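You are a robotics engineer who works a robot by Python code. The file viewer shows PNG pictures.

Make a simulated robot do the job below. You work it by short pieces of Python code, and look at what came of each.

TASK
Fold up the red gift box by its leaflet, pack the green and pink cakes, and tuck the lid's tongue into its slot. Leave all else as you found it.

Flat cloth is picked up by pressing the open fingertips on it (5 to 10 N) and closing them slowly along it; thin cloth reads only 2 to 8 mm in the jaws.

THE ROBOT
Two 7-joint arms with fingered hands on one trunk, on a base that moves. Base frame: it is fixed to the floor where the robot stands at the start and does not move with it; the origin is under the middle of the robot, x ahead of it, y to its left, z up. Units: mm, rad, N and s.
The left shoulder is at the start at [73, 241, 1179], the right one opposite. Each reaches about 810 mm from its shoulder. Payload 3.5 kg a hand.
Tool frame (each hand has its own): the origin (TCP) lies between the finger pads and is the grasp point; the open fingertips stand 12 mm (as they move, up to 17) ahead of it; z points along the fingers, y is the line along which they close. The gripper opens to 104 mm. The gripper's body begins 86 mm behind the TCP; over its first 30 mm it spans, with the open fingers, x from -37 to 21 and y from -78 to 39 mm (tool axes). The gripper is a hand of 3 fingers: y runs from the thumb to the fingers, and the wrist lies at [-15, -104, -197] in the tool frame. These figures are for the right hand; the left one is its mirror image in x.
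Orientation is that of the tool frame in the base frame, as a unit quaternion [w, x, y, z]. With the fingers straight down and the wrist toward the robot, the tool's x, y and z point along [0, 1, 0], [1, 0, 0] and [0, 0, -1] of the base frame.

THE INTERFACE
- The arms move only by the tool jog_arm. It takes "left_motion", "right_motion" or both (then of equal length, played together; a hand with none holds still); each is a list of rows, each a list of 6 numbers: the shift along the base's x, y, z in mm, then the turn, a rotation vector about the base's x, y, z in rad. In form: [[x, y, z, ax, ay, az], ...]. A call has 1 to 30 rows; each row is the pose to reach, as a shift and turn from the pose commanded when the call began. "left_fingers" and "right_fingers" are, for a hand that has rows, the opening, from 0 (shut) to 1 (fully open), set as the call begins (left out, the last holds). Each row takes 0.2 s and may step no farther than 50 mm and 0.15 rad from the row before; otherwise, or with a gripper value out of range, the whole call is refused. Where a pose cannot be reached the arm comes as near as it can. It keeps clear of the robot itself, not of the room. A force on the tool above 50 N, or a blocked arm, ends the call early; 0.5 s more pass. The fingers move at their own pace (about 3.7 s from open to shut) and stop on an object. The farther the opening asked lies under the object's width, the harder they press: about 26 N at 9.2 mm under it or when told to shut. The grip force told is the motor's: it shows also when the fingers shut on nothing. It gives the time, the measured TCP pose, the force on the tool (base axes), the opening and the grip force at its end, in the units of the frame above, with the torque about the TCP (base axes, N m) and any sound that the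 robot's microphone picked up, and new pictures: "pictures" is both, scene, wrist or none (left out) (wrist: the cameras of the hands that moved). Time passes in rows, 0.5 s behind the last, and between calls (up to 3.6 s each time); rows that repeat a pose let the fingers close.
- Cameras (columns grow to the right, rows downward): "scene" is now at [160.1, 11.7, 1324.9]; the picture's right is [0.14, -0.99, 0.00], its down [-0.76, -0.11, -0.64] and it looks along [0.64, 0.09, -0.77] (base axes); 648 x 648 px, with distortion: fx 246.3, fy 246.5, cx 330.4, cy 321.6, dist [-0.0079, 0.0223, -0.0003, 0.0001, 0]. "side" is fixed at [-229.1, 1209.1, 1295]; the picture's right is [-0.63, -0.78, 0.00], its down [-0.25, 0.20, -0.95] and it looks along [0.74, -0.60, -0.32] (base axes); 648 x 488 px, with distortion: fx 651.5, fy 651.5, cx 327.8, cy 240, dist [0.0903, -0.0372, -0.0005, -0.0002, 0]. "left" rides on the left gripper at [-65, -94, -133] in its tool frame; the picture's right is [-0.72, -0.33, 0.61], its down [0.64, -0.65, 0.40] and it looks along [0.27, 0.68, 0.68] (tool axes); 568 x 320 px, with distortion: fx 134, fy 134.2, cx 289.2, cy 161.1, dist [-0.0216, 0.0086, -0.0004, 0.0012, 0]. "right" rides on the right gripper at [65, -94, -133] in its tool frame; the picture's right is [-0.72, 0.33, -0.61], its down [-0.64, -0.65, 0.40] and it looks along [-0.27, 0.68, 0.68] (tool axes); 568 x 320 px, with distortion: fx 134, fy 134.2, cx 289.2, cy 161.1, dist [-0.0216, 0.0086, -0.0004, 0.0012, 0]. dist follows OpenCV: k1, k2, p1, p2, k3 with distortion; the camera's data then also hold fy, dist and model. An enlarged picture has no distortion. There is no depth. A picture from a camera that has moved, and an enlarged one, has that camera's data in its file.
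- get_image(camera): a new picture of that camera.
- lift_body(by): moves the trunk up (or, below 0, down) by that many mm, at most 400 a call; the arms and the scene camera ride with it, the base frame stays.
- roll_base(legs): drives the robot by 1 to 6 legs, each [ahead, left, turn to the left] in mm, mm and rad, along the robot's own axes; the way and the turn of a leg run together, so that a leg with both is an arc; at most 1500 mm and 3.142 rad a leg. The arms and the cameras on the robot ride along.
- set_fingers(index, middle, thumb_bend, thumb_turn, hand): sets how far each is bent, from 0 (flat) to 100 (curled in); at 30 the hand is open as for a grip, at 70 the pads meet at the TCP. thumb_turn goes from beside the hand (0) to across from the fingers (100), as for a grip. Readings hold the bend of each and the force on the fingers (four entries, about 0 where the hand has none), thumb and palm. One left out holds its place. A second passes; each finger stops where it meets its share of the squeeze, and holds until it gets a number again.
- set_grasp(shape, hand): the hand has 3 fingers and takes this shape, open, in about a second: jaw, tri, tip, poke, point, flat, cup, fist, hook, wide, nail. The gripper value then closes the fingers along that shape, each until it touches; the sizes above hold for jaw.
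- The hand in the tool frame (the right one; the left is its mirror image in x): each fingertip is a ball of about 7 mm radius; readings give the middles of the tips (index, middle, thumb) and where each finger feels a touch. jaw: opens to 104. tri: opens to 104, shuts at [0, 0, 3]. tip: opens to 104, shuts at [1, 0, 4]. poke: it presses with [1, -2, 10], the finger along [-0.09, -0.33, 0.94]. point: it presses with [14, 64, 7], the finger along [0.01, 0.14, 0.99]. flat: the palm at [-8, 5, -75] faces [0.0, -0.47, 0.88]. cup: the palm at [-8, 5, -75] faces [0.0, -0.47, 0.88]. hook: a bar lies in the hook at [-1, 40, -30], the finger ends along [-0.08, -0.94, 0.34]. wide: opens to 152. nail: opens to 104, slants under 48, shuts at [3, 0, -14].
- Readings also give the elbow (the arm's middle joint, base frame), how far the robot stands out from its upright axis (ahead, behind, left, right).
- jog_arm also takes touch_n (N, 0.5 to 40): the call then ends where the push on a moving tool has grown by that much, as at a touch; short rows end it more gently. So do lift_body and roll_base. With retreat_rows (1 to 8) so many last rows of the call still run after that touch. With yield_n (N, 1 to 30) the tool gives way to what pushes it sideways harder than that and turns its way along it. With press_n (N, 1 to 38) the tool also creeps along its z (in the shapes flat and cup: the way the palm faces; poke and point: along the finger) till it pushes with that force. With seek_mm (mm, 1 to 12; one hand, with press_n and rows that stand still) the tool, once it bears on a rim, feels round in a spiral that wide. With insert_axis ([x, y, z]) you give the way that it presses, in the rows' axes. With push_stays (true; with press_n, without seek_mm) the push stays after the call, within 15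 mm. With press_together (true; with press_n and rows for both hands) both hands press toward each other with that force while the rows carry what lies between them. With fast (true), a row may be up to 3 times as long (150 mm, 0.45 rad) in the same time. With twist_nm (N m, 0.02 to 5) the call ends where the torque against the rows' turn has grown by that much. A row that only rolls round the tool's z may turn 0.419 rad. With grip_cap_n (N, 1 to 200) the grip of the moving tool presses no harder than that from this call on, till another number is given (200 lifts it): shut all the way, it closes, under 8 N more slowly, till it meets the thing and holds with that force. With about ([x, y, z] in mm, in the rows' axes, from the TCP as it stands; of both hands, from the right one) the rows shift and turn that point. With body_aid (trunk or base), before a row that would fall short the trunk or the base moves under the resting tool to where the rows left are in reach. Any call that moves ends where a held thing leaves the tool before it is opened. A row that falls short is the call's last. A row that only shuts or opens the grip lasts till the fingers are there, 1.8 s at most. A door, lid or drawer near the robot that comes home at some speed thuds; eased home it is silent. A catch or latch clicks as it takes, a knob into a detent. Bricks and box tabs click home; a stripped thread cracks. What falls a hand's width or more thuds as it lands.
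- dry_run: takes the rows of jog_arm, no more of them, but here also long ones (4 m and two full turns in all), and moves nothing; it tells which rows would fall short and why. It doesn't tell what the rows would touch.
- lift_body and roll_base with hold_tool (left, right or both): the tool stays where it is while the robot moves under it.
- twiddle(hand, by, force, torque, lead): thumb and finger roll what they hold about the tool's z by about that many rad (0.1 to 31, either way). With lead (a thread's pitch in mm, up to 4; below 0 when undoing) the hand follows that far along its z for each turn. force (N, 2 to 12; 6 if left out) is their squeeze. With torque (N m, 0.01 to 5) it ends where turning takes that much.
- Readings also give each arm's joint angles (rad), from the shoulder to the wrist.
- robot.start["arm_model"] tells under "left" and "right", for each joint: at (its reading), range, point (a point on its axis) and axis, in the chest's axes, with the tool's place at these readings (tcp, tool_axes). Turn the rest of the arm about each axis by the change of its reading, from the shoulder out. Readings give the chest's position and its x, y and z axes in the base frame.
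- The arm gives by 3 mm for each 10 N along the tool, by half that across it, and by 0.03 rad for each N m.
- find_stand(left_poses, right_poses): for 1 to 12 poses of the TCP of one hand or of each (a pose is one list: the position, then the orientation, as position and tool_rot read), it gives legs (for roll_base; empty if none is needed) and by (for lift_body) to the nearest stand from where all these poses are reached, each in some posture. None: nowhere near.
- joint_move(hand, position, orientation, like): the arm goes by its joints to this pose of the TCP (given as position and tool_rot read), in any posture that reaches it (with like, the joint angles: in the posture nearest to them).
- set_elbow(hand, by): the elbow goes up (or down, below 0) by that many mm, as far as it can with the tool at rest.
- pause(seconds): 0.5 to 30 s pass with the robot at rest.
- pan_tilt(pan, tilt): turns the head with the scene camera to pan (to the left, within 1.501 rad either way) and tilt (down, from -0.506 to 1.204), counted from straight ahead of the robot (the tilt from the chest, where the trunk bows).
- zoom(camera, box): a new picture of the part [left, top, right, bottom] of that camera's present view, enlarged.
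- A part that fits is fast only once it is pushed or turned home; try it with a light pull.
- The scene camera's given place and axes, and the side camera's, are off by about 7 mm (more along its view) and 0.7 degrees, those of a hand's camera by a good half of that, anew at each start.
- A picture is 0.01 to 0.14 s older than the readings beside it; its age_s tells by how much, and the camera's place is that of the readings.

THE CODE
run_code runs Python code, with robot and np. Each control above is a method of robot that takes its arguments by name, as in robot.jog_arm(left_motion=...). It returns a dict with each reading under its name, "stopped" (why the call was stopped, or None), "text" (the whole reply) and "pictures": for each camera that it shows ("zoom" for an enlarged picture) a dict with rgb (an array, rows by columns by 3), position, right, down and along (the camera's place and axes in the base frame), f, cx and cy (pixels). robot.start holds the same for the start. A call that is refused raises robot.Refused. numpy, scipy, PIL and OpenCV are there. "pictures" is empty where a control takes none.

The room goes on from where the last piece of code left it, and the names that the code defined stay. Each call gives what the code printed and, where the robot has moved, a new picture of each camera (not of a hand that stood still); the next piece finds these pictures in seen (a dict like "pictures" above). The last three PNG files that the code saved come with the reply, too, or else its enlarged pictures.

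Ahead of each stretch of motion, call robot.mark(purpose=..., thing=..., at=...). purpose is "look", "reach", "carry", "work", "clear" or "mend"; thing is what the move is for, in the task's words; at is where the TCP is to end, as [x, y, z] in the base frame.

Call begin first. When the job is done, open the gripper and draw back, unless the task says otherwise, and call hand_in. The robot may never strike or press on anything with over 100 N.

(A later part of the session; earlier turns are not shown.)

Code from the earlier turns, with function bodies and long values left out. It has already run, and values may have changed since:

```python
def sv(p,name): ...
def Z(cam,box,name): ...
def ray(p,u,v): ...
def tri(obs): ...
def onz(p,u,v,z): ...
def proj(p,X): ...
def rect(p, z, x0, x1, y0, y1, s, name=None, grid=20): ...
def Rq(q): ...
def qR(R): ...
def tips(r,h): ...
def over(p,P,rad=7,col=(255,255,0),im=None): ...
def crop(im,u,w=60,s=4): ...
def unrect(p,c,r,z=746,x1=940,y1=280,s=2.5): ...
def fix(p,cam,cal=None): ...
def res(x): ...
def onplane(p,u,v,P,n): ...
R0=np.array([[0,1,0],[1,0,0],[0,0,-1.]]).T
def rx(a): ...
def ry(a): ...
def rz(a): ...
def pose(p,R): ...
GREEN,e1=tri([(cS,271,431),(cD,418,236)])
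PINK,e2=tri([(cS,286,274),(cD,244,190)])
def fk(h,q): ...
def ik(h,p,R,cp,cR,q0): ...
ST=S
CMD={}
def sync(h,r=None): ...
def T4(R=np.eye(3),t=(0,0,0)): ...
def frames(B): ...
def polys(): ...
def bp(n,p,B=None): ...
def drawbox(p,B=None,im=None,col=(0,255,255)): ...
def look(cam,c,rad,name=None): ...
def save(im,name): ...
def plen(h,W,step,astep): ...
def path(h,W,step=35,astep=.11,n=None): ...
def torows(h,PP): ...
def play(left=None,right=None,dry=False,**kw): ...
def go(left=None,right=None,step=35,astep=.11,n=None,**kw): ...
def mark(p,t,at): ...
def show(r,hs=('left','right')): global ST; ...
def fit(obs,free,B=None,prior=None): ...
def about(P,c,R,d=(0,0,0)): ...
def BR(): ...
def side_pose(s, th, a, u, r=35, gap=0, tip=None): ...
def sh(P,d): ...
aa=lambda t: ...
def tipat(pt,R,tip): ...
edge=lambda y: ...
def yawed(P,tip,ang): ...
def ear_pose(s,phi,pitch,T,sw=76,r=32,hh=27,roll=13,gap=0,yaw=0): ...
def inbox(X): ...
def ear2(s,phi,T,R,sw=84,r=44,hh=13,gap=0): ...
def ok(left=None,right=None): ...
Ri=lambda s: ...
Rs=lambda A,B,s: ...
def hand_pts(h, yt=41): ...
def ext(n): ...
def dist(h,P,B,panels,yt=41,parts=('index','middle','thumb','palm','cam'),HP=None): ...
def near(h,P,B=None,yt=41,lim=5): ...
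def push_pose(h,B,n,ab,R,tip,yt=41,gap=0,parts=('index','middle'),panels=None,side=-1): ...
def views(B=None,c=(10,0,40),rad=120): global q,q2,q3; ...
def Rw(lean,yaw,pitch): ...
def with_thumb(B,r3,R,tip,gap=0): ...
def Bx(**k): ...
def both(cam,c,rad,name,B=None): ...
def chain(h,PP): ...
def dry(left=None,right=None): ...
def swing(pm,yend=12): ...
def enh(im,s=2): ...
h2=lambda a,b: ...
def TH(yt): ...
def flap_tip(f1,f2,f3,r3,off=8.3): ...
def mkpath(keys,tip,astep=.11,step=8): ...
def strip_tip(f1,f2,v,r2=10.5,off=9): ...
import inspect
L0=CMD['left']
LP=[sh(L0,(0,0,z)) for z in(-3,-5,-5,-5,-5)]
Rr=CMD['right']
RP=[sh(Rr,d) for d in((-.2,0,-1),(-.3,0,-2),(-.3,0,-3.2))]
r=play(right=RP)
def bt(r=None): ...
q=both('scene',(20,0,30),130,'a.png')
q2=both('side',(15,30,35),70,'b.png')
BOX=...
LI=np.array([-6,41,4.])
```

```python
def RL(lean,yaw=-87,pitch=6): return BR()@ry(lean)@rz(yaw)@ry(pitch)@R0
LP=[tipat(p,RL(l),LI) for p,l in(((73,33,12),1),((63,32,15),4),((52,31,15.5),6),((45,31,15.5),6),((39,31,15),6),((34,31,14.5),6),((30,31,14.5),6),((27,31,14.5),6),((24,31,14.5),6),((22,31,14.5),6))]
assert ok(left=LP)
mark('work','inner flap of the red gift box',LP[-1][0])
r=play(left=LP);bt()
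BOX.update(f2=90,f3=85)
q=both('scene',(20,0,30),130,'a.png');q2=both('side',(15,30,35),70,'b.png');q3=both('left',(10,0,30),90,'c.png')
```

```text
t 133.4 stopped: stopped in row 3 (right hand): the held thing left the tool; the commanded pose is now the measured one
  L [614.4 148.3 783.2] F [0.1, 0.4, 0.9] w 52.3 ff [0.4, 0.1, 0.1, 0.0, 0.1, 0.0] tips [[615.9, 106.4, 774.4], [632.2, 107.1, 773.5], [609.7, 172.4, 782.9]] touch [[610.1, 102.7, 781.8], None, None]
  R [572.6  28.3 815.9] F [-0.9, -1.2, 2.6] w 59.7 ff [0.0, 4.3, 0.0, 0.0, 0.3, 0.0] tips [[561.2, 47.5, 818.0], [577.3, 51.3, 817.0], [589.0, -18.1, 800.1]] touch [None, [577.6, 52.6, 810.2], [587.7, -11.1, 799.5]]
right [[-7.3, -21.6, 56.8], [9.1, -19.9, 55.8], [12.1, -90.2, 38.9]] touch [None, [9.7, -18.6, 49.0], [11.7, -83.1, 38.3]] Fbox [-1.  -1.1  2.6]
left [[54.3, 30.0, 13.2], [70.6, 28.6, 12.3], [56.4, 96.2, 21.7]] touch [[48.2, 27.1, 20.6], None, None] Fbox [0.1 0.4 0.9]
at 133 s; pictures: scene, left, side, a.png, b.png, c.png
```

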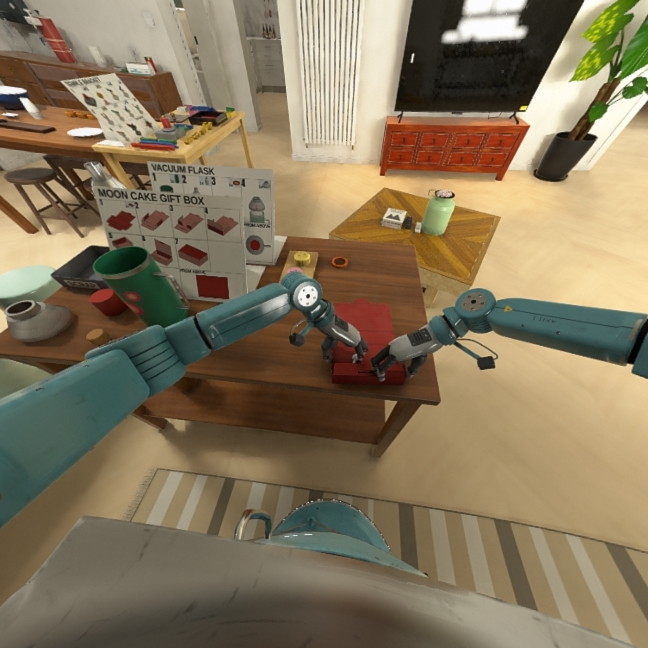

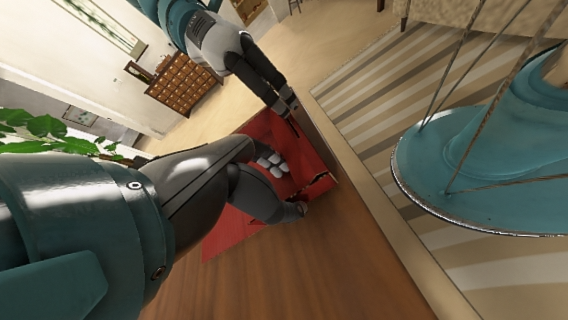

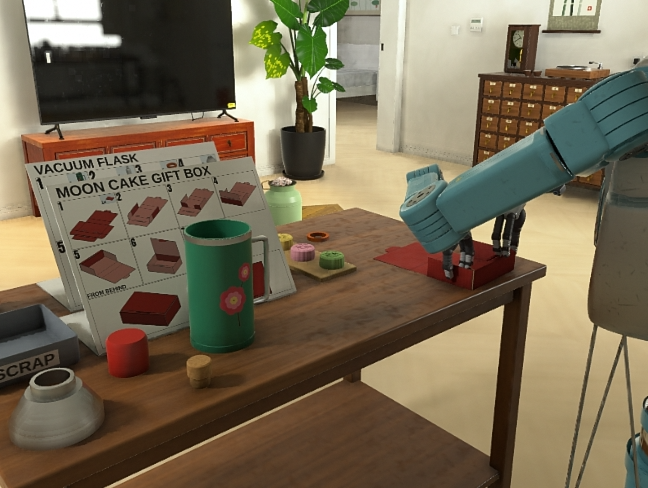

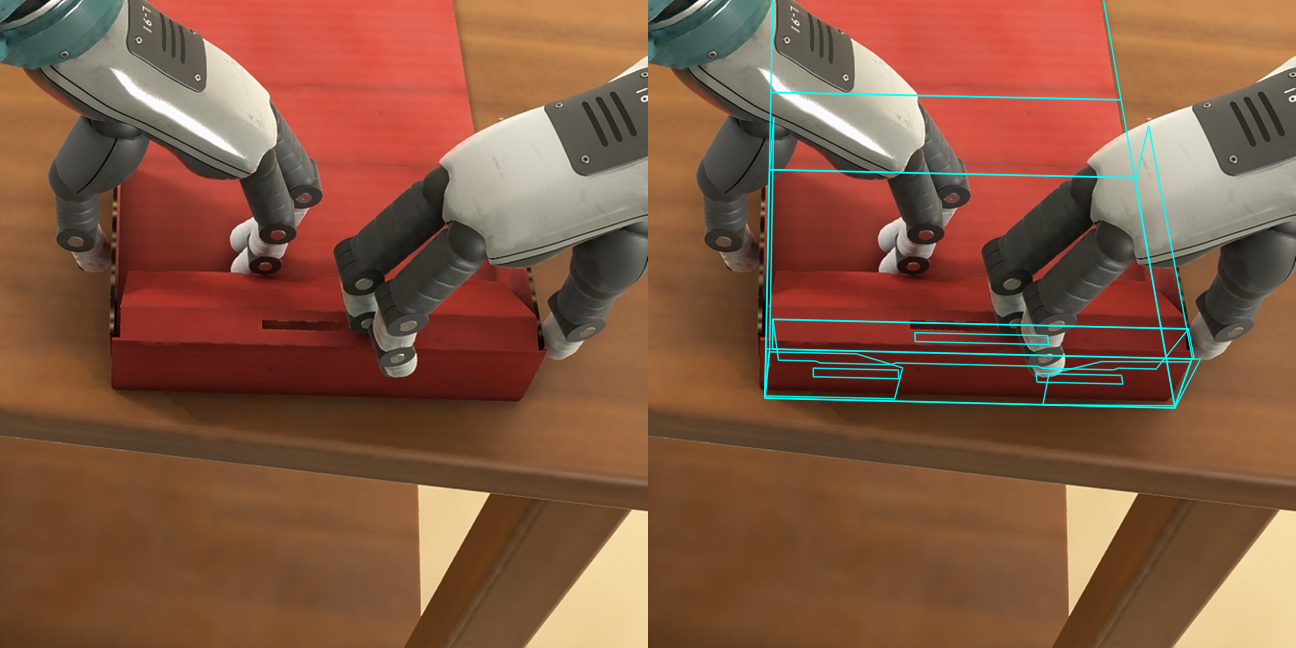

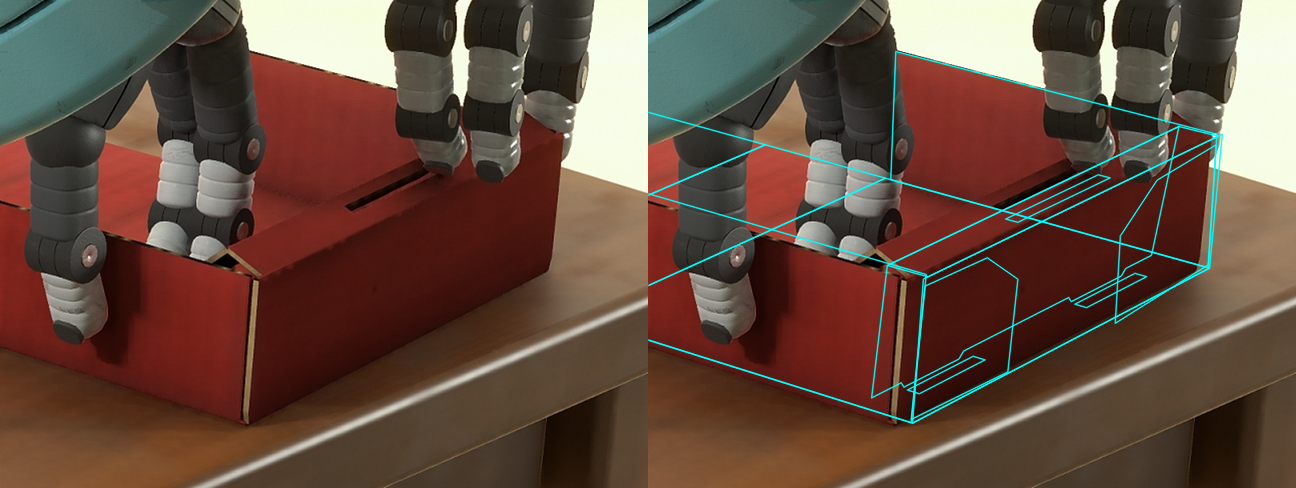

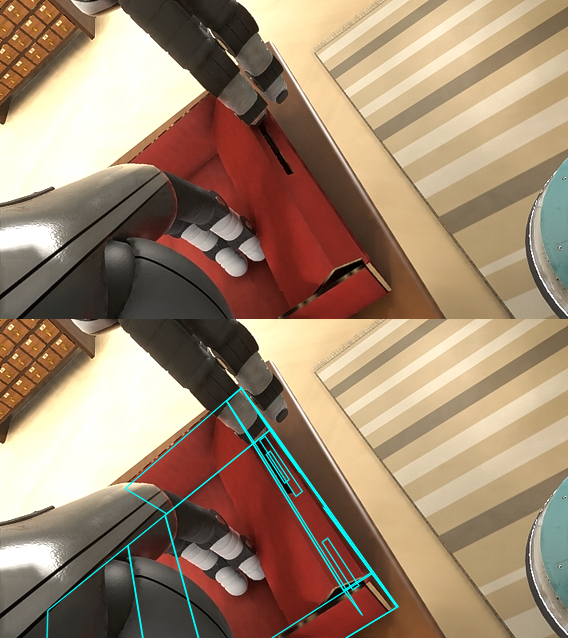

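```python
BOX.update(f2=68,f3=54)
BOX=fit([(q,'f1',(0,86.5,-.8),(112,389)),(q,'f1',(0,-86.5,-.8),(520,401)),(q,'f1',(-44,86.5,-.8),(112,338)),(q,'f1',(-44,-86.5,-.8),(546,350)),
(q,'f3',(-42.8,84,-.8),(128,270)),
(q2,'f1',(-44,86.5,0),(255,281)),(q2,'f1',(0,86.5,0),(246,423)),(q2,'f1',(0,-86.5,-.8),(549,270)),(q2,'f1',(-44,-86.5,-.8),(562,133)),(q2,'f3',(0,84,0),(227,250))],['x','y','yaw','f1','f2','f3'])
mark('work','inner flap of the red gift box',ST['right_position'])
r=show(robot.set_fingers(thumb_bend=31,hand='right'));sync('left');sync('right');bt()
```

```text
{'x': 569.6, 'y': 72.1, 'yaw': 6.8, 'f1': 90.9, 'f2': 71.1, 'f3': 60.3} res [ 0.3 -0.1  0.6  0.   0.7  0.3  0.2  0.6 -2.8 -0.1  0.4 -1.5  0.2 -0.9
  0.4 -1.   0.  -0.1 -0.9 -0.4]
t 134.5 stopped: None left_mean force=[0.44, -0.17, 0.03] right_mean force=[-0.43, -0.33, 3.05]
  L [614.4 148.3 783.1] F [0.2, 0.9, 0.8] w 52.3 ff [0.4, 0.0, 0.1, 0.1, 0.1, 0.0] tips [[615.9, 106.4, 774.4], [632.2, 107.1, 773.5], [609.7, 172.4, 782.7]] touch [[609.5, 103.4, 783.5], None, None]
  R [572.4  28.4 815.9] F [-0.7, -0.3, 4.5] w 63.1 ff [0.0, 4.6, 0.1, 0.0, 0.0, 0.0] tips [[561.0, 47.6, 818.0], [577.1, 51.4, 817.0], [589.7, -20.5, 799.6]] touch [None, [576.7, 52.4, 810.5], None]
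right [[-11.5, -23.3, 56.8], [4.9, -21.4, 55.8], [8.9, -94.3, 38.4]] touch [None, [4.7, -20.3, 49.3], None] Fbox [-0.7 -0.2  4.5]
left [[50.0, 28.6, 13.2], [66.3, 27.4, 12.3], [51.6, 94.8, 21.5]] touch [[43.3, 26.4, 22.3], None, None] Fbox [0.3 0.9 0.8]
at 135 s; pictures: scene, right, side
```

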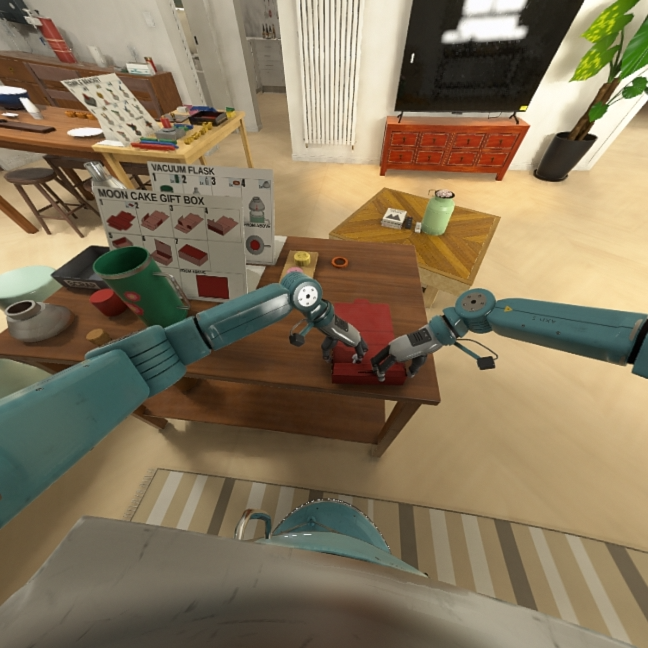

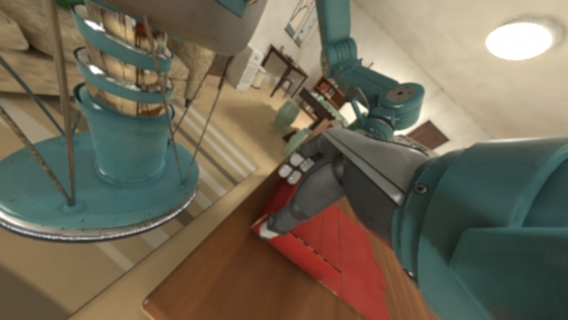

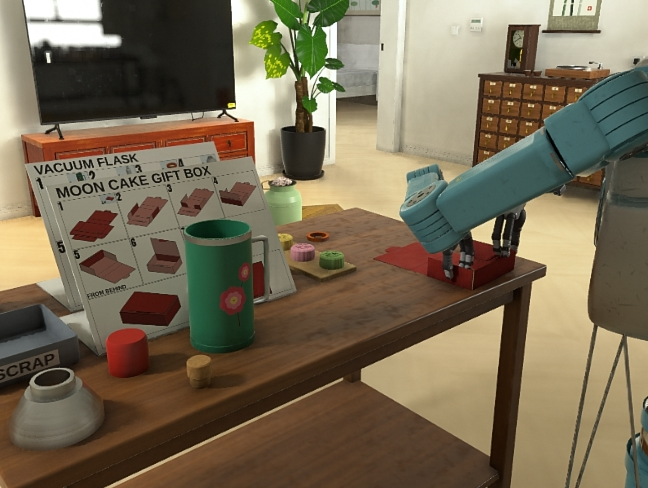

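```python
Rr=CMD['right']
us=(48,44,39,34,30,27,24.5,22.5,21)
LP=[tipat((u,31,15),RL(6),LI) for u in us]
RP=[sh(Rr,d) for d in((.5,0,-1.5),(1,0,-3),(1.3,0,-4),(1.5,0,-4.5),(1.7,0,-5),(1.8,0,-5.3),(1.9,0,-5.6),(2,0,-5.8),(2,0,-6))]
mark('work','inner flap of the red gift box',LP[-1][0])
r=play(left=LP,right=RP);bt()
BOX.update(f2=90,f3=85)
q=both('scene',(20,0,30),130,'a.png');q2=both('side',(15,30,35),70,'b.png');q3=both('left',(10,0,30),90,'c.png')
```

```text
err left [-1.   0.2 -0.7] [-0.2  0.   0.1]
  err right [-1.8 -0.4  2.2] [ 0.4 -0.1  0.1]
t 136.6 stopped: None
  L [585.7 146.4 783.3] F [2.1, 0.8, -0.3] w 52.5 ff [3.1, 0.0, 0.1, 0.0, 0.0, 0.0] tips [[586.8, 103.4, 775.2], [603.3, 105.0, 774.0], [581.0, 170.5, 782.7]] touch [[582.4, 102.2, 772.5], None, None]
  R [572.6  28.2 812.1] F [-2.2, -1.1, 10.0] w 63.0 ff [0.0, 11.8, 0.0, 0.0, 0.1, 0.1] tips [[561.2, 47.4, 814.3], [577.5, 51.2, 813.6], [590.0, -20.6, 795.5]] touch [None, [575.7, 49.3, 806.4], None]
right [[-11.4, -23.5, 53.1], [5.4, -21.7, 52.4], [9.2, -94.4, 34.3]] touch [None, [3.3, -23.3, 45.2], None] Fbox [-2.3 -0.8 10. ]
left [[20.7, 29.1, 14.0], [37.4, 28.7, 12.8], [23.0, 96.4, 21.5]] touch [[16.3, 28.4, 11.3], None, None] Fbox [ 2.2  0.5 -0.3]
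at 137 s; pictures: scene, left, side, a.png, b.png, c.png
```

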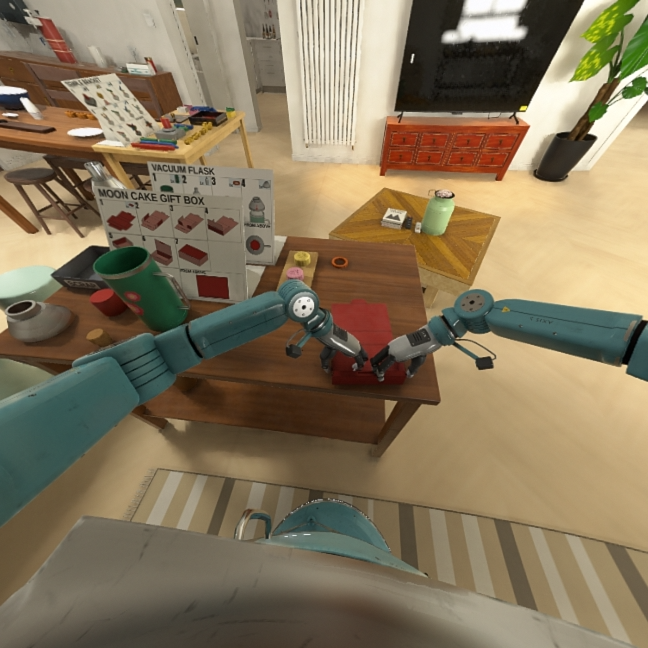

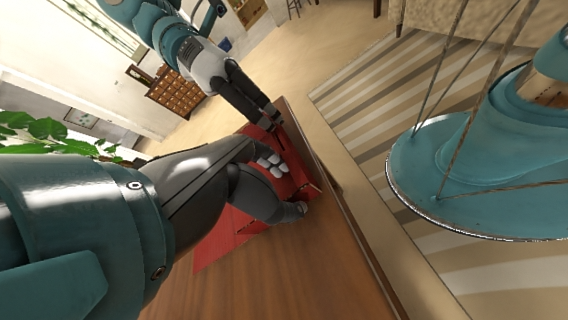

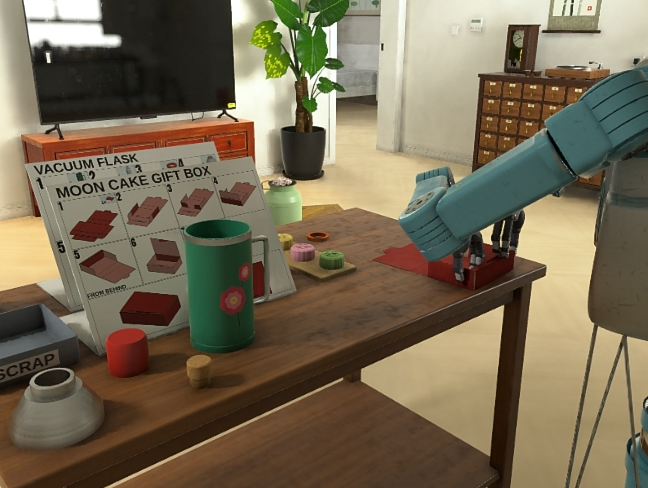

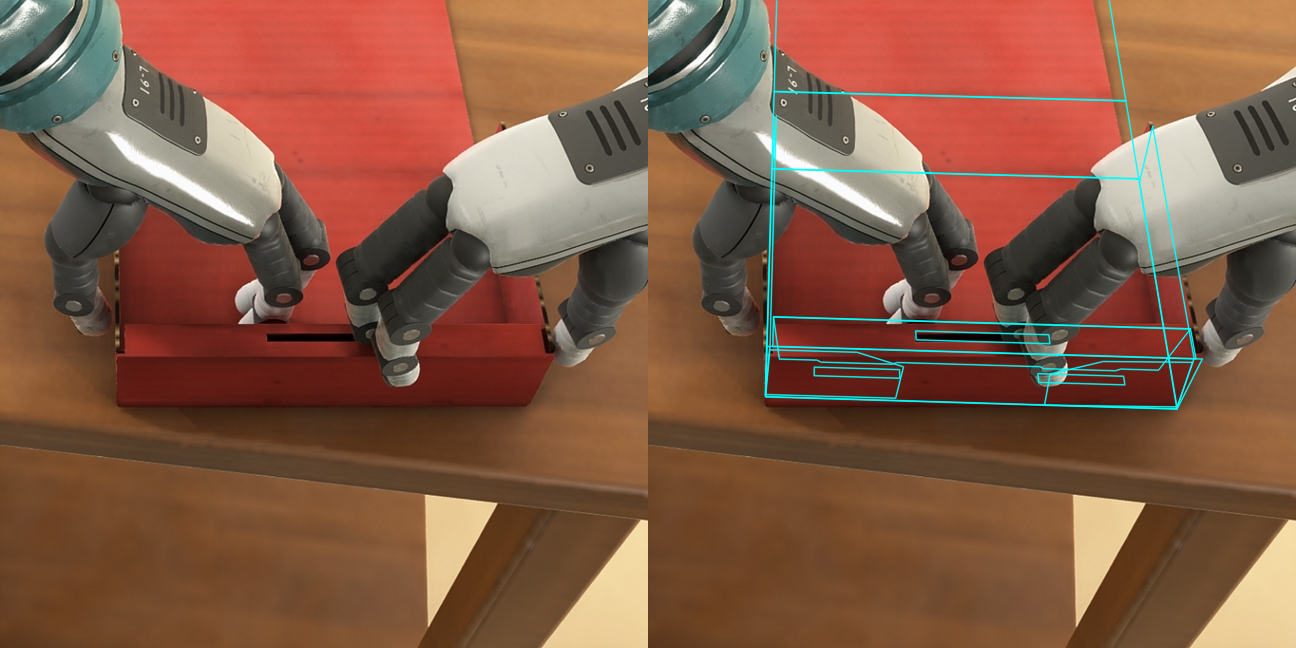

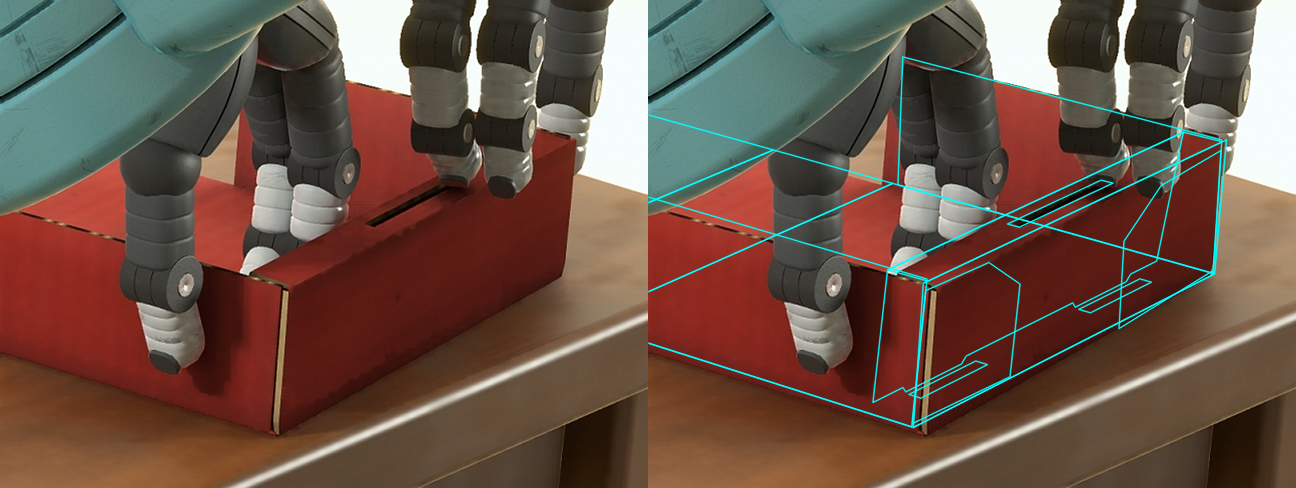

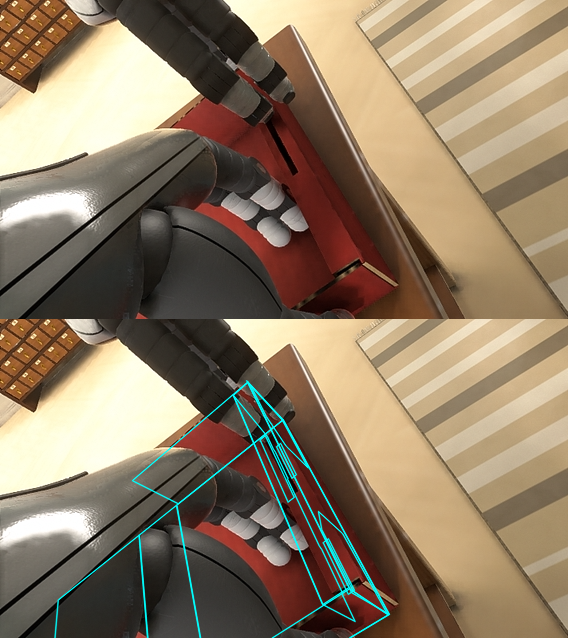

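```python
BOX=fit([(q,'f1',(0,86.5,-.8),(117,405)),(q,'f1',(0,-86.5,-.8),(527,406)),(q,'f1',(-44,86.5,-.8),(116,355)),(q,'f1',(-44,-86.5,-.8),(554,356)),
(q,'f3',(0,84,-.8),(125,324)),
(q2,'f1',(-44,86.5,0),(286,291)),(q2,'f1',(0,86.5,0),(277,433)),(q2,'f1',(0,-86.5,-.8),(562,276)),(q2,'f1',(-44,-86.5,-.8),(577,141)),(q2,'f3',(0,84,0),(250,276))],['x','y','yaw','f1','f2'])
bt()
L0=CMD['left'];Rr=CMD['right']
LP=[sh(L0,(-d,0,0)) for d in(0.2,1,2,3,4,4.5)]
RP=[sh(Rr,(0,0,-d)) for d in(1.5,2.5,2.5,2.5,2.5,2.5)]
mark('work','inner flap of the red gift box',LP[-1][0])
r=play(left=LP,right=RP);bt()
q=both('scene',(20,0,30),130,'a.png');q2=both('side',(15,30,35),70,'b.png');q3=both('left',(10,40,20),60,'c.png')
```

```text
{'x': 568.7, 'y': 72.2, 'yaw': 8.6, 'f1': 90.5, 'f2': 93.8} res [-0.3  0.4  0.3  0.2  0.5  0.6 -0.4  0.4 -0.7  0.   0.1 -1.3 -0.5 -0.7
  0.3 -1.  -0.4 -0.6 -0.2 -0. ]
right [[-11.2, -23.4, 53.1], [5.6, -22.1, 52.4], [7.2, -94.9, 34.3]] touch [None, [3.5, -23.6, 45.2], None] Fbox [-2.3 -0.8 10. ]
left [[22.5, 28.2, 14.0], [39.1, 27.3, 12.8], [26.8, 95.4, 21.5]] touch [[18.0, 27.6, 11.3], None, None] Fbox [ 2.2  0.5 -0.3]
  err left [2.  0.7 0.3] [ 0.  -0.2  0.4]
  err right [-1.6  0.2  5.2] [ 0.7 -0.   0.2]
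t 137.9 stopped: None
  L [584.3 146.3 784.3] F [4.8, 0.3, 0.8] w 52.9 ff [5.7, 0.0, 0.0, 0.0, 0.0, 0.1] tips [[587.7, 103.4, 777.7], [602.2, 105.1, 775.0], [579.5, 170.3, 783.7]] touch [[583.2, 101.3, 772.2], None, None]
  R [572.8  28.8 812.6] F [-4.8, -1.0, 15.5] w 63.0 ff [0.1, 16.1, 0.0, 0.0, 0.0, 0.0] tips [[561.3, 47.9, 815.0], [577.7, 51.8, 814.2], [590.2, -19.8, 795.7]] touch [None, [577.0, 49.9, 808.0], None]
right [[-10.9, -22.9, 53.8], [5.9, -21.5, 53.0], [7.6, -94.2, 34.5]] touch [None, [4.9, -23.3, 46.8], None] Fbox [-4.9 -0.3 15.5]
left [[23.4, 28.1, 16.5], [38.0, 27.5, 13.8], [25.3, 95.5, 22.5]] touch [[18.7, 26.7, 11.0], None, None] Fbox [ 4.8 -0.4  0.8]
at 138 s; pictures: scene, side, a.png, b.png, c.png
```

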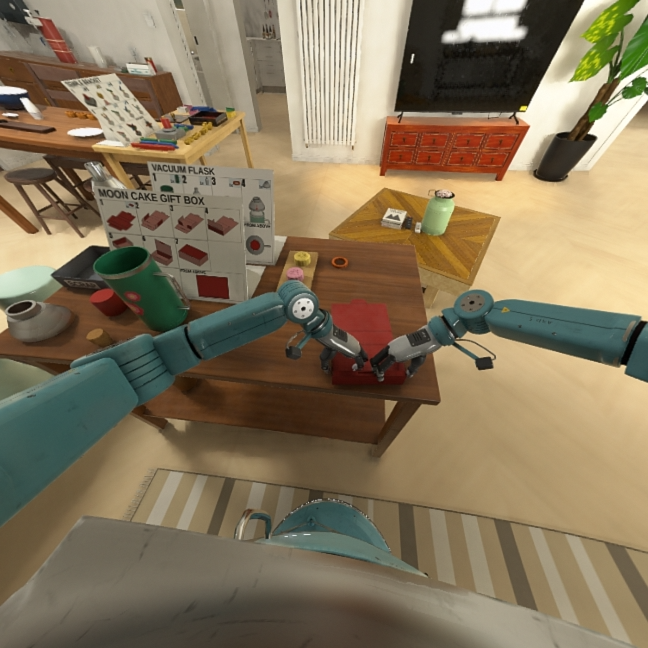

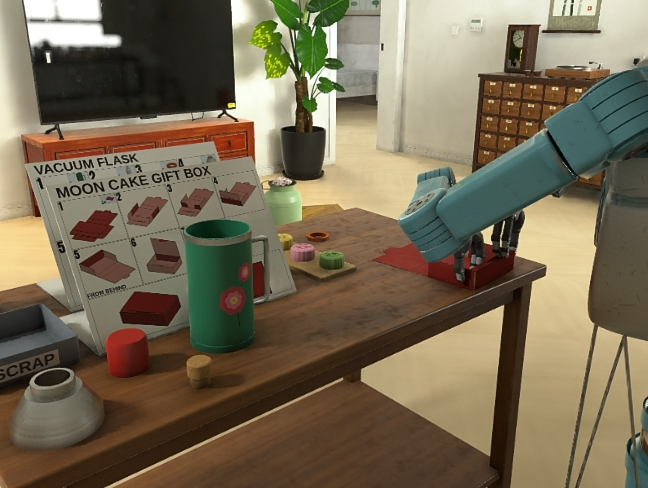

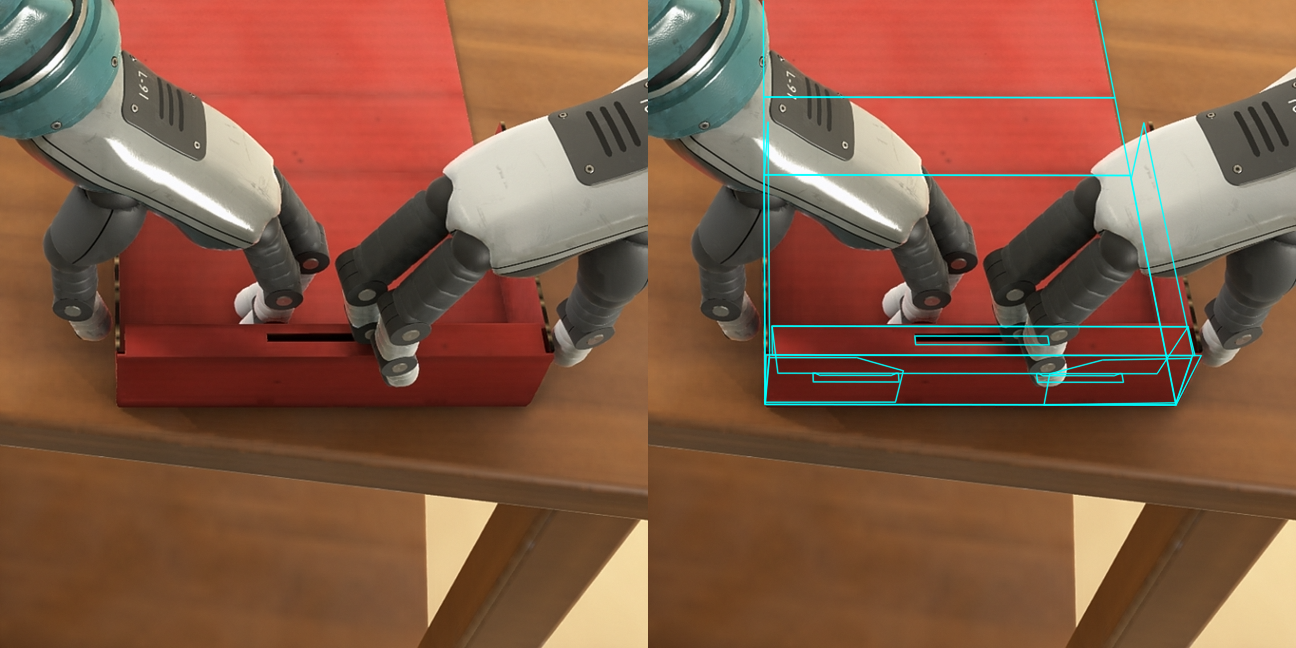

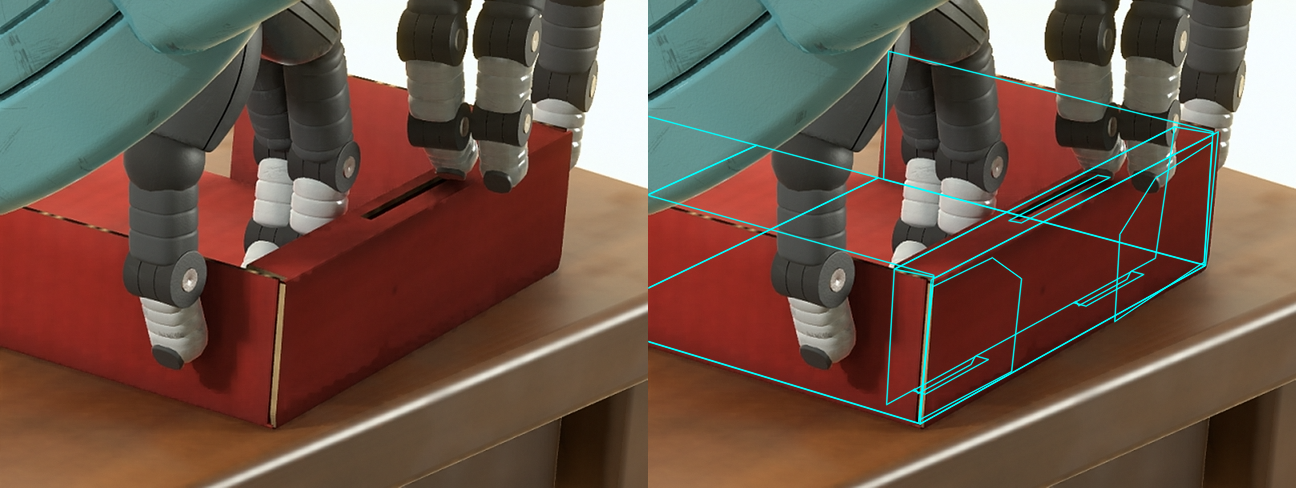

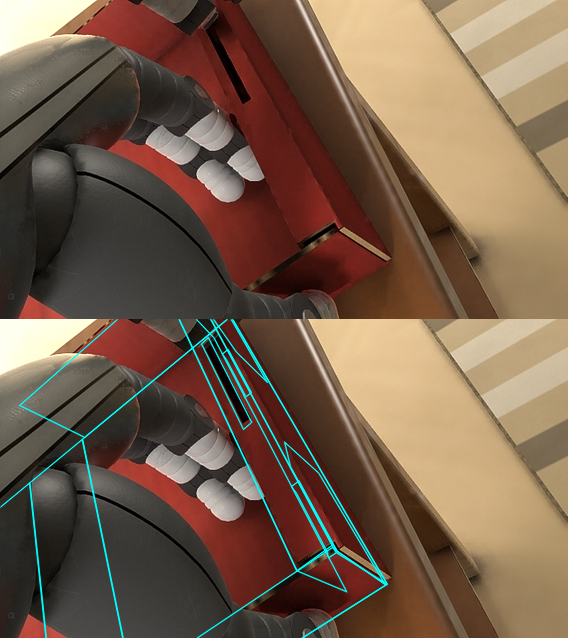

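```python
c0=inbox(CMD['left'][0]+CMD['left'][1]@LI);print(c0)
LP=[tipat((c0[0]-d,c0[1],15),RL(l,-88.5),LI) for d,l in((1.5,8),(3,10),(4.5,12),(5.5,13),(6.5,14),(7.5,14))]
mark('work','inner flap of the red gift box',LP[-1][0])
r=play(left=LP);bt()
q=both('scene',(20,0,30),130,'a.png');q2=both('side',(15,30,35),70,'b.png');q3=both('left',(10,40,20),60,'c.png')
```

```text
[18.35415434 30.08180357 15.        ]
  err left [ 0.8  1.4 -0. ] [ 0.3 -0.   0.6]
t 139.4 stopped: None heard=click, click
  !! heard: click, click
  L [576.4 146.  783. ] F [5.0, 0.7, -1.3] w 52.8 ff [4.4, 0.0, 0.0, 0.0, 0.1, 0.1] tips [[578.5, 103.4, 775.1], [593.2, 104.7, 772.0], [571.3, 170.0, 782.6]] touch [[573.1, 102.7, 774.8], None, None]
  R [572.5  28.9 812.3] F [-3.9, -1.9, 13.6] w 63.0 ff [0.0, 16.7, 0.0, 0.1, 0.0, 0.0] tips [[561.0, 48.0, 814.6], [577.4, 51.9, 813.8], [589.9, -19.8, 795.6]] touch [None, [575.9, 50.2, 807.3], None]
right [[-11.2, -22.7, 53.4], [5.6, -21.4, 52.6], [7.3, -94.1, 34.4]] touch [None, [3.8, -22.9, 46.1], None] Fbox [-4.1 -1.3 13.6]
left [[14.4, 29.4, 13.9], [29.1, 28.5, 10.8], [17.2, 96.3, 21.4]] touch [[8.9, 29.5, 13.6], None, None] Fbox [ 5.  -0.1 -1.3]
at 139 s; pictures: scene, left, side, a.png, b.png, c.png
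```

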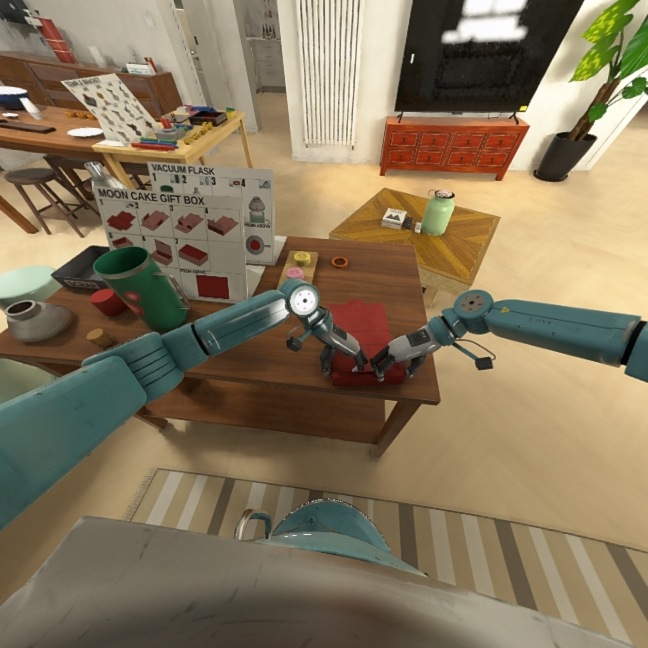

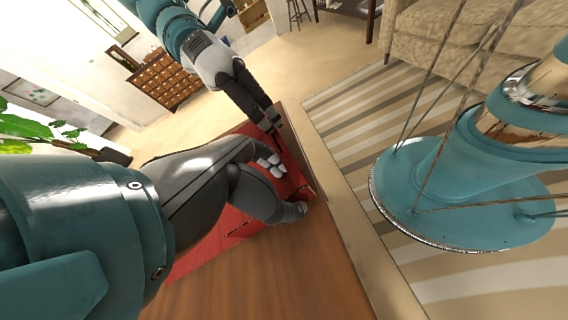

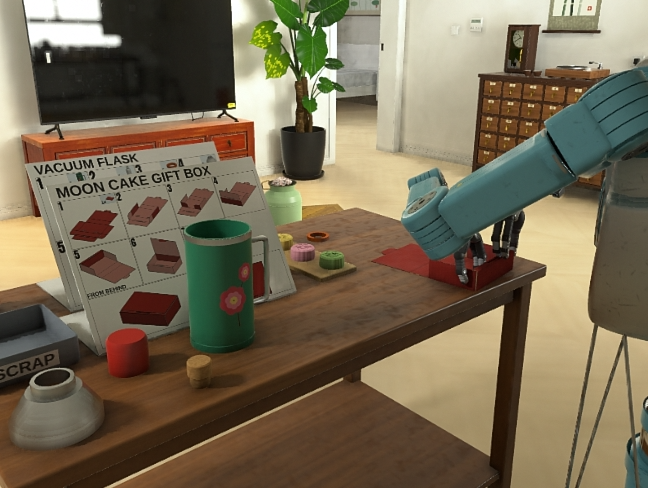

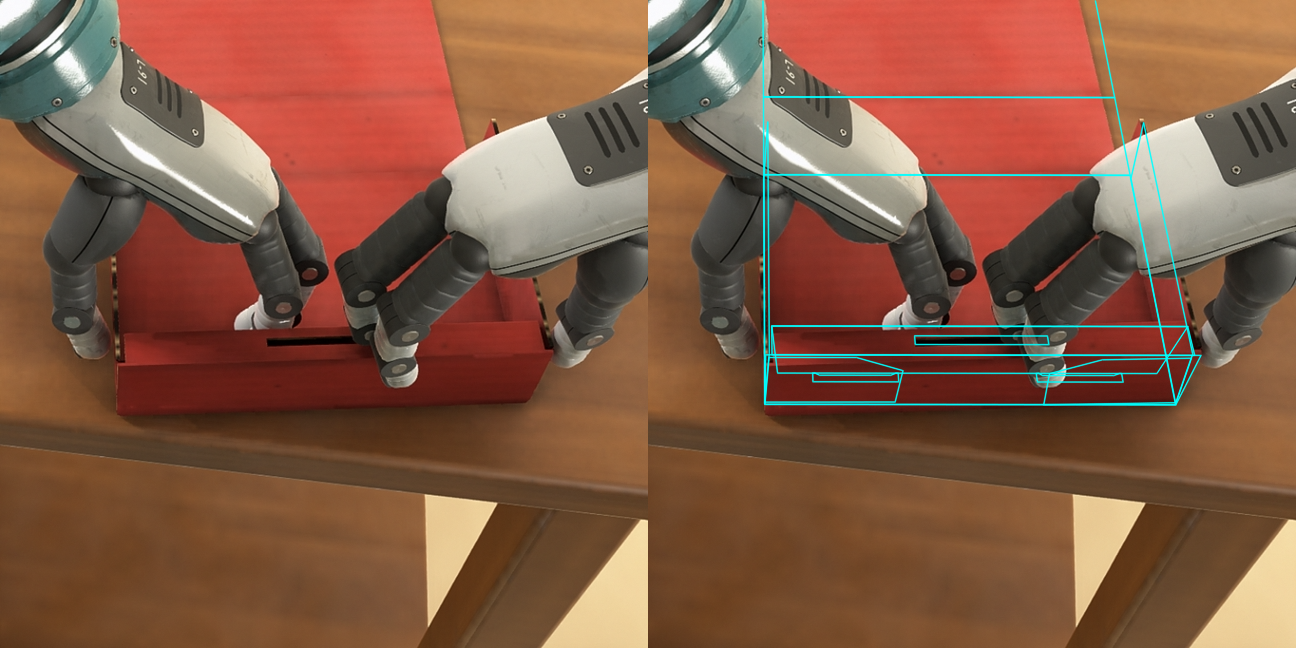

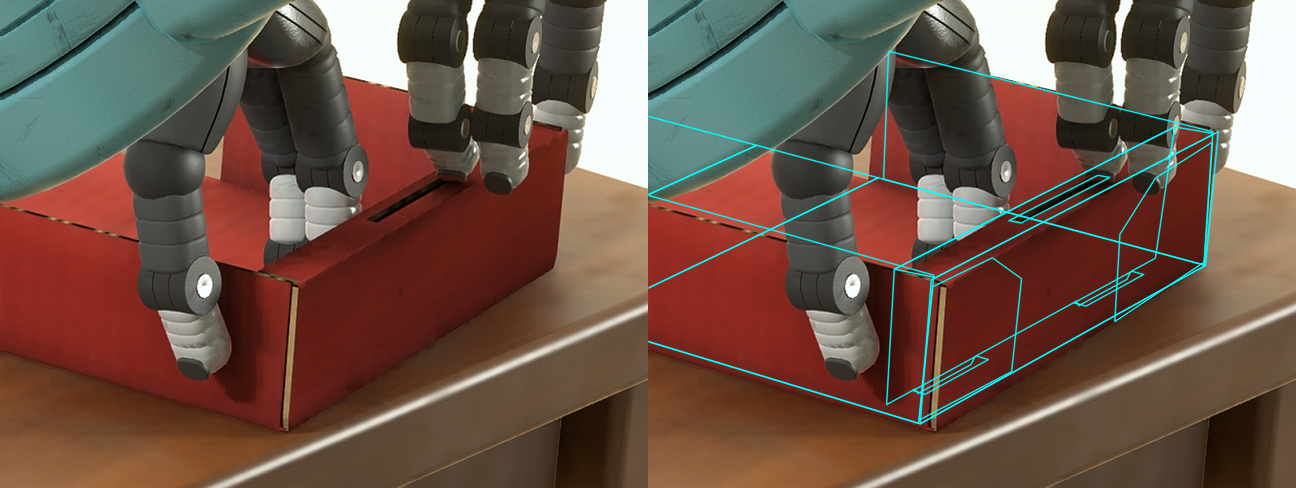

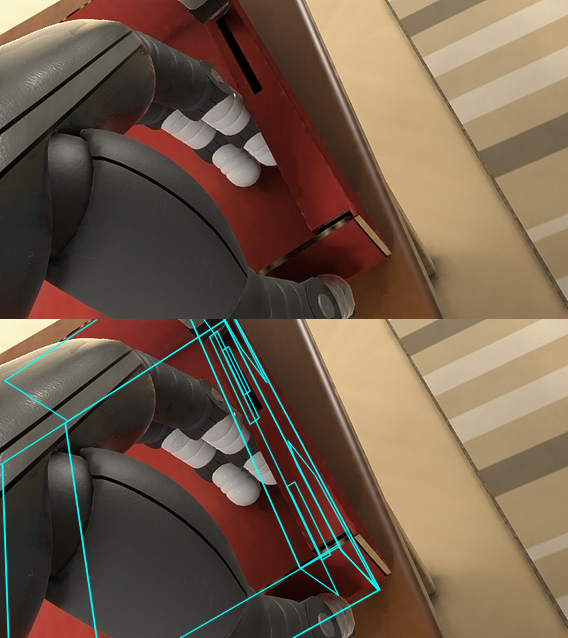

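```python
BOX.update(f2=91,f3=90)
BOX=fit([(q,'f1',(0,86.5,-.8),(117,415)),(q,'f1',(0,-86.5,-.8),(528,401)),(q,'f1',(-44,86.5,-.8),(116,365)),(q,'f1',(-44,-86.5,-.8),(554,351)),
(q2,'f1',(-44,86.5,0),(296,287)),(q2,'f1',(0,86.5,0),(286,431)),(q2,'f1',(0,-86.5,-.8),(555,267)),(q2,'f1',(-44,-86.5,-.8),(569,131)),(q,'sR',(114,-45,0),(494,119))],['x','y','yaw','f1'])
for j in robot.start['arm_model']['right']['joints'] if 'joints' in robot.start['arm_model']['right'] else [robot.start['arm_model']['right']]: print(j)
print(bp('b3',(0,0,0)),bp('b3',(20,0,0)))
look('side',(900,560,900),260,'a.png')
z=robot.zoom(camera='scene',box=[90,170,260,340])['pictures']['zoom'];sv(z,'b.png')
z=look('scene',(880,280,790),220,'c.png')
```

```text
{'x': 567.5, 'y': 71.4, 'yaw': 10.3, 'f1': 90.7} res [ 0.4 -0.4  0.2  0.9  1.1 -0.2 -0.2  0.9 -0.2 -1.4 -0.4 -1.3  0.5 -0.9
 -0.1 -0.2 -2.5  0.5]
{'at': [0.67248, 0.14364, -0.61348, 2.18585, 0.05149, -2.00346, 0.64734], 'range': [[-1.15192, 2.96706], [-0.40143, 2.56563], [-2.56563, 2.56563], [0.03491, 2.51327], [-2.86234, 2.86234], [-2.00713, 2.00713], [-3.00197, 3.00197]], 'point': [[20.0, -173.5, 0.0], [20.0, -240.5, 0.0], [75.8, -253.5, -70.1], [225.8, -267.3, -220.7], [270.3, -212.4, -159.3], [309.8, -108.7, -6.0], [349.0, -108.7, -44.6]], 'axis': [[0.0, -1.0, 0.0], [-0.7823, 0.0, -0.6229], [0.6165, -0.1431, -0.7742], [0.3774, -0.8093, 0.4502], [0.2086, 0.5479, 0.8101], [0.4234, -0.7973, 0.4302], [0.7129, 0.0002, -0.7013]], 'slides': [False, False, False, False, False, False, False], 'tcp': [442.1, -93.6, -185.7], 'tool_axes': [[-0.0006, 1.0, -0.0004], [0.9891, 0.0007, 0.1473], [0.1473, -0.0003, -0.9891]]}
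[835.68728465 119.95233076 761.2       ] [855.36737597 123.51519557 761.2       ]
at 139 s; pictures: a.png, b.png, c.png
```

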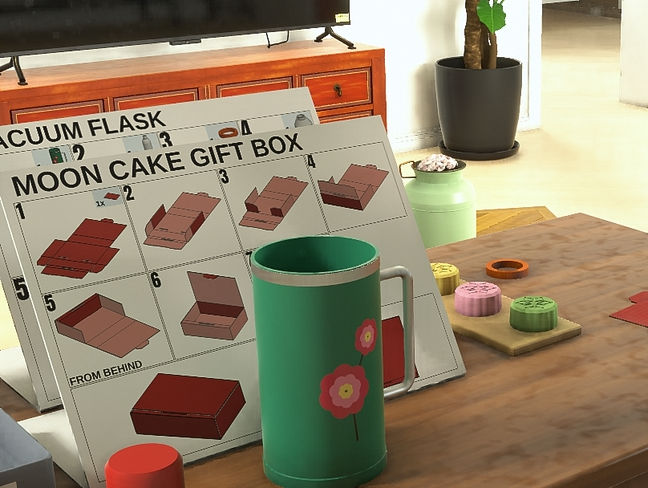

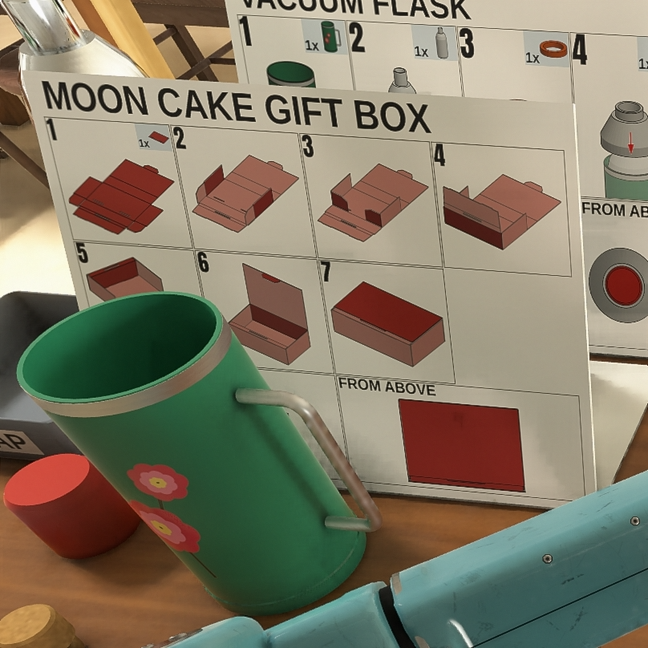

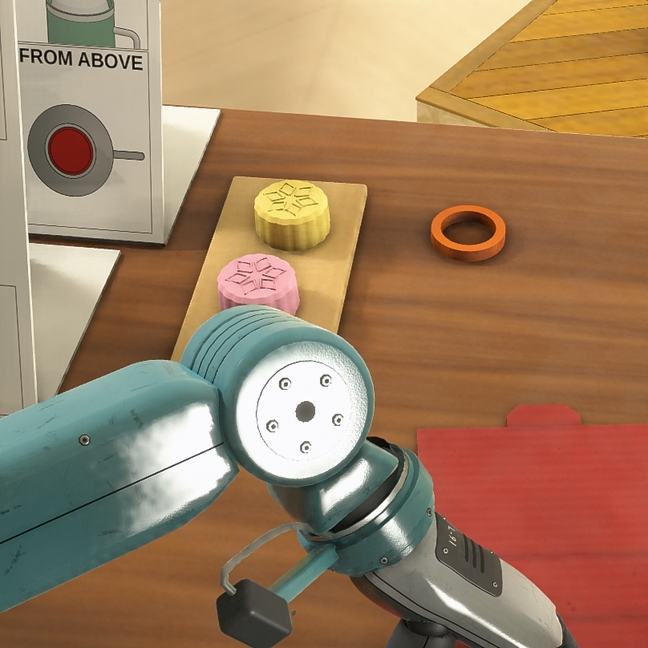

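```python
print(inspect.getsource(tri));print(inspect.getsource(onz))
pa=look('side',(900,560,900),260);pb=fix(robot.zoom(camera='scene',box=[90,170,260,340])['pictures']['zoom'],'scene');pc=look('scene',(880,280,790),220)
def tr2(p1,u1,p2,u2):
    A=np.zeros((3,3));b=np.zeros(3)
    for p,u in((p1,u1),(p2,u2)):
        d=np.array(p['along'])+np.array(p['right'])*(u[0]-p['cx'])/p['f']+np.array(p['down'])*(u[1]-p['cy'])/p['f'];d/=np.linalg.norm(d)
        M=np.eye(3)-np.outer(d,d);A+=M;b+=M@np.array(p['position'])
    return np.linalg.solve(A,b).round(1)
print('leaf top',tr2(pa,(381,117),pb,(574,105)),'leaf bot',tr2(pa,(466,372),pb,(597,502)),'mug top',tr2(pa,(315,255),pb,(120,346)),'handle',tr2(pa,(405,274),pb,(305,412)))
print('tongue',[inbox(onz(pc,u,762)).round(1) for u in((417,429),(507,427),(516,406),(571,406),(582,425))])
def Rb(yaw=0,pitch=0,lean=0): return BR()@ry(-lean)@rz(yaw)@ry(-pitch)@R0
Rc=rz(-35)@R0
LPs=[pose((*GREEN[:2],785),Rc),pose((*PINK[:2],785),Rc),pose((*PINK[:2],850),Rc),pose(bp('floor',(65,-42,16)),rz(-20)@R0),pose(bp('floor',(65,42,16)),rz(-20)@R0),pose(bp('floor',(36,86.5,30)),RL(-10,-90,3)),pose(bp('floor',(22,86.5,40)),RL(-32,-90,3))]
RPs=[pose(bp('floor',(290,0,14)),Rb(10,4)),pose(bp('floor',(265,0,100)),Rb(10,-5)),pose(bp('floor',(30,0,65)),Rb(30,0))]
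print(robot.find_stand(left_poses=LPs,right_poses=RPs)['text'])
```

```text
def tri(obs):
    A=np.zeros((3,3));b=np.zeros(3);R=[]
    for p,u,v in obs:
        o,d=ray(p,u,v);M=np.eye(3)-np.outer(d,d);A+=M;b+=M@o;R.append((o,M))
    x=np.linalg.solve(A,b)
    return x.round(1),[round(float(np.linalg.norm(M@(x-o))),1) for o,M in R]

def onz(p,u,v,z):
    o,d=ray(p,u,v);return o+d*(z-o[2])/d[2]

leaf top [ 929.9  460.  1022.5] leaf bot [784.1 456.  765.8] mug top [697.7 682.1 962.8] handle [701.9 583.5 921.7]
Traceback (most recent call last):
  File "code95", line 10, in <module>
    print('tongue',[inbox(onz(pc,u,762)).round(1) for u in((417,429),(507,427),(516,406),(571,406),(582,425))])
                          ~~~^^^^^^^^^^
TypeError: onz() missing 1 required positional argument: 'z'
at 139 s; pictures: 546_zoom.png, 547_zoom.png, 549_zoom.png
```

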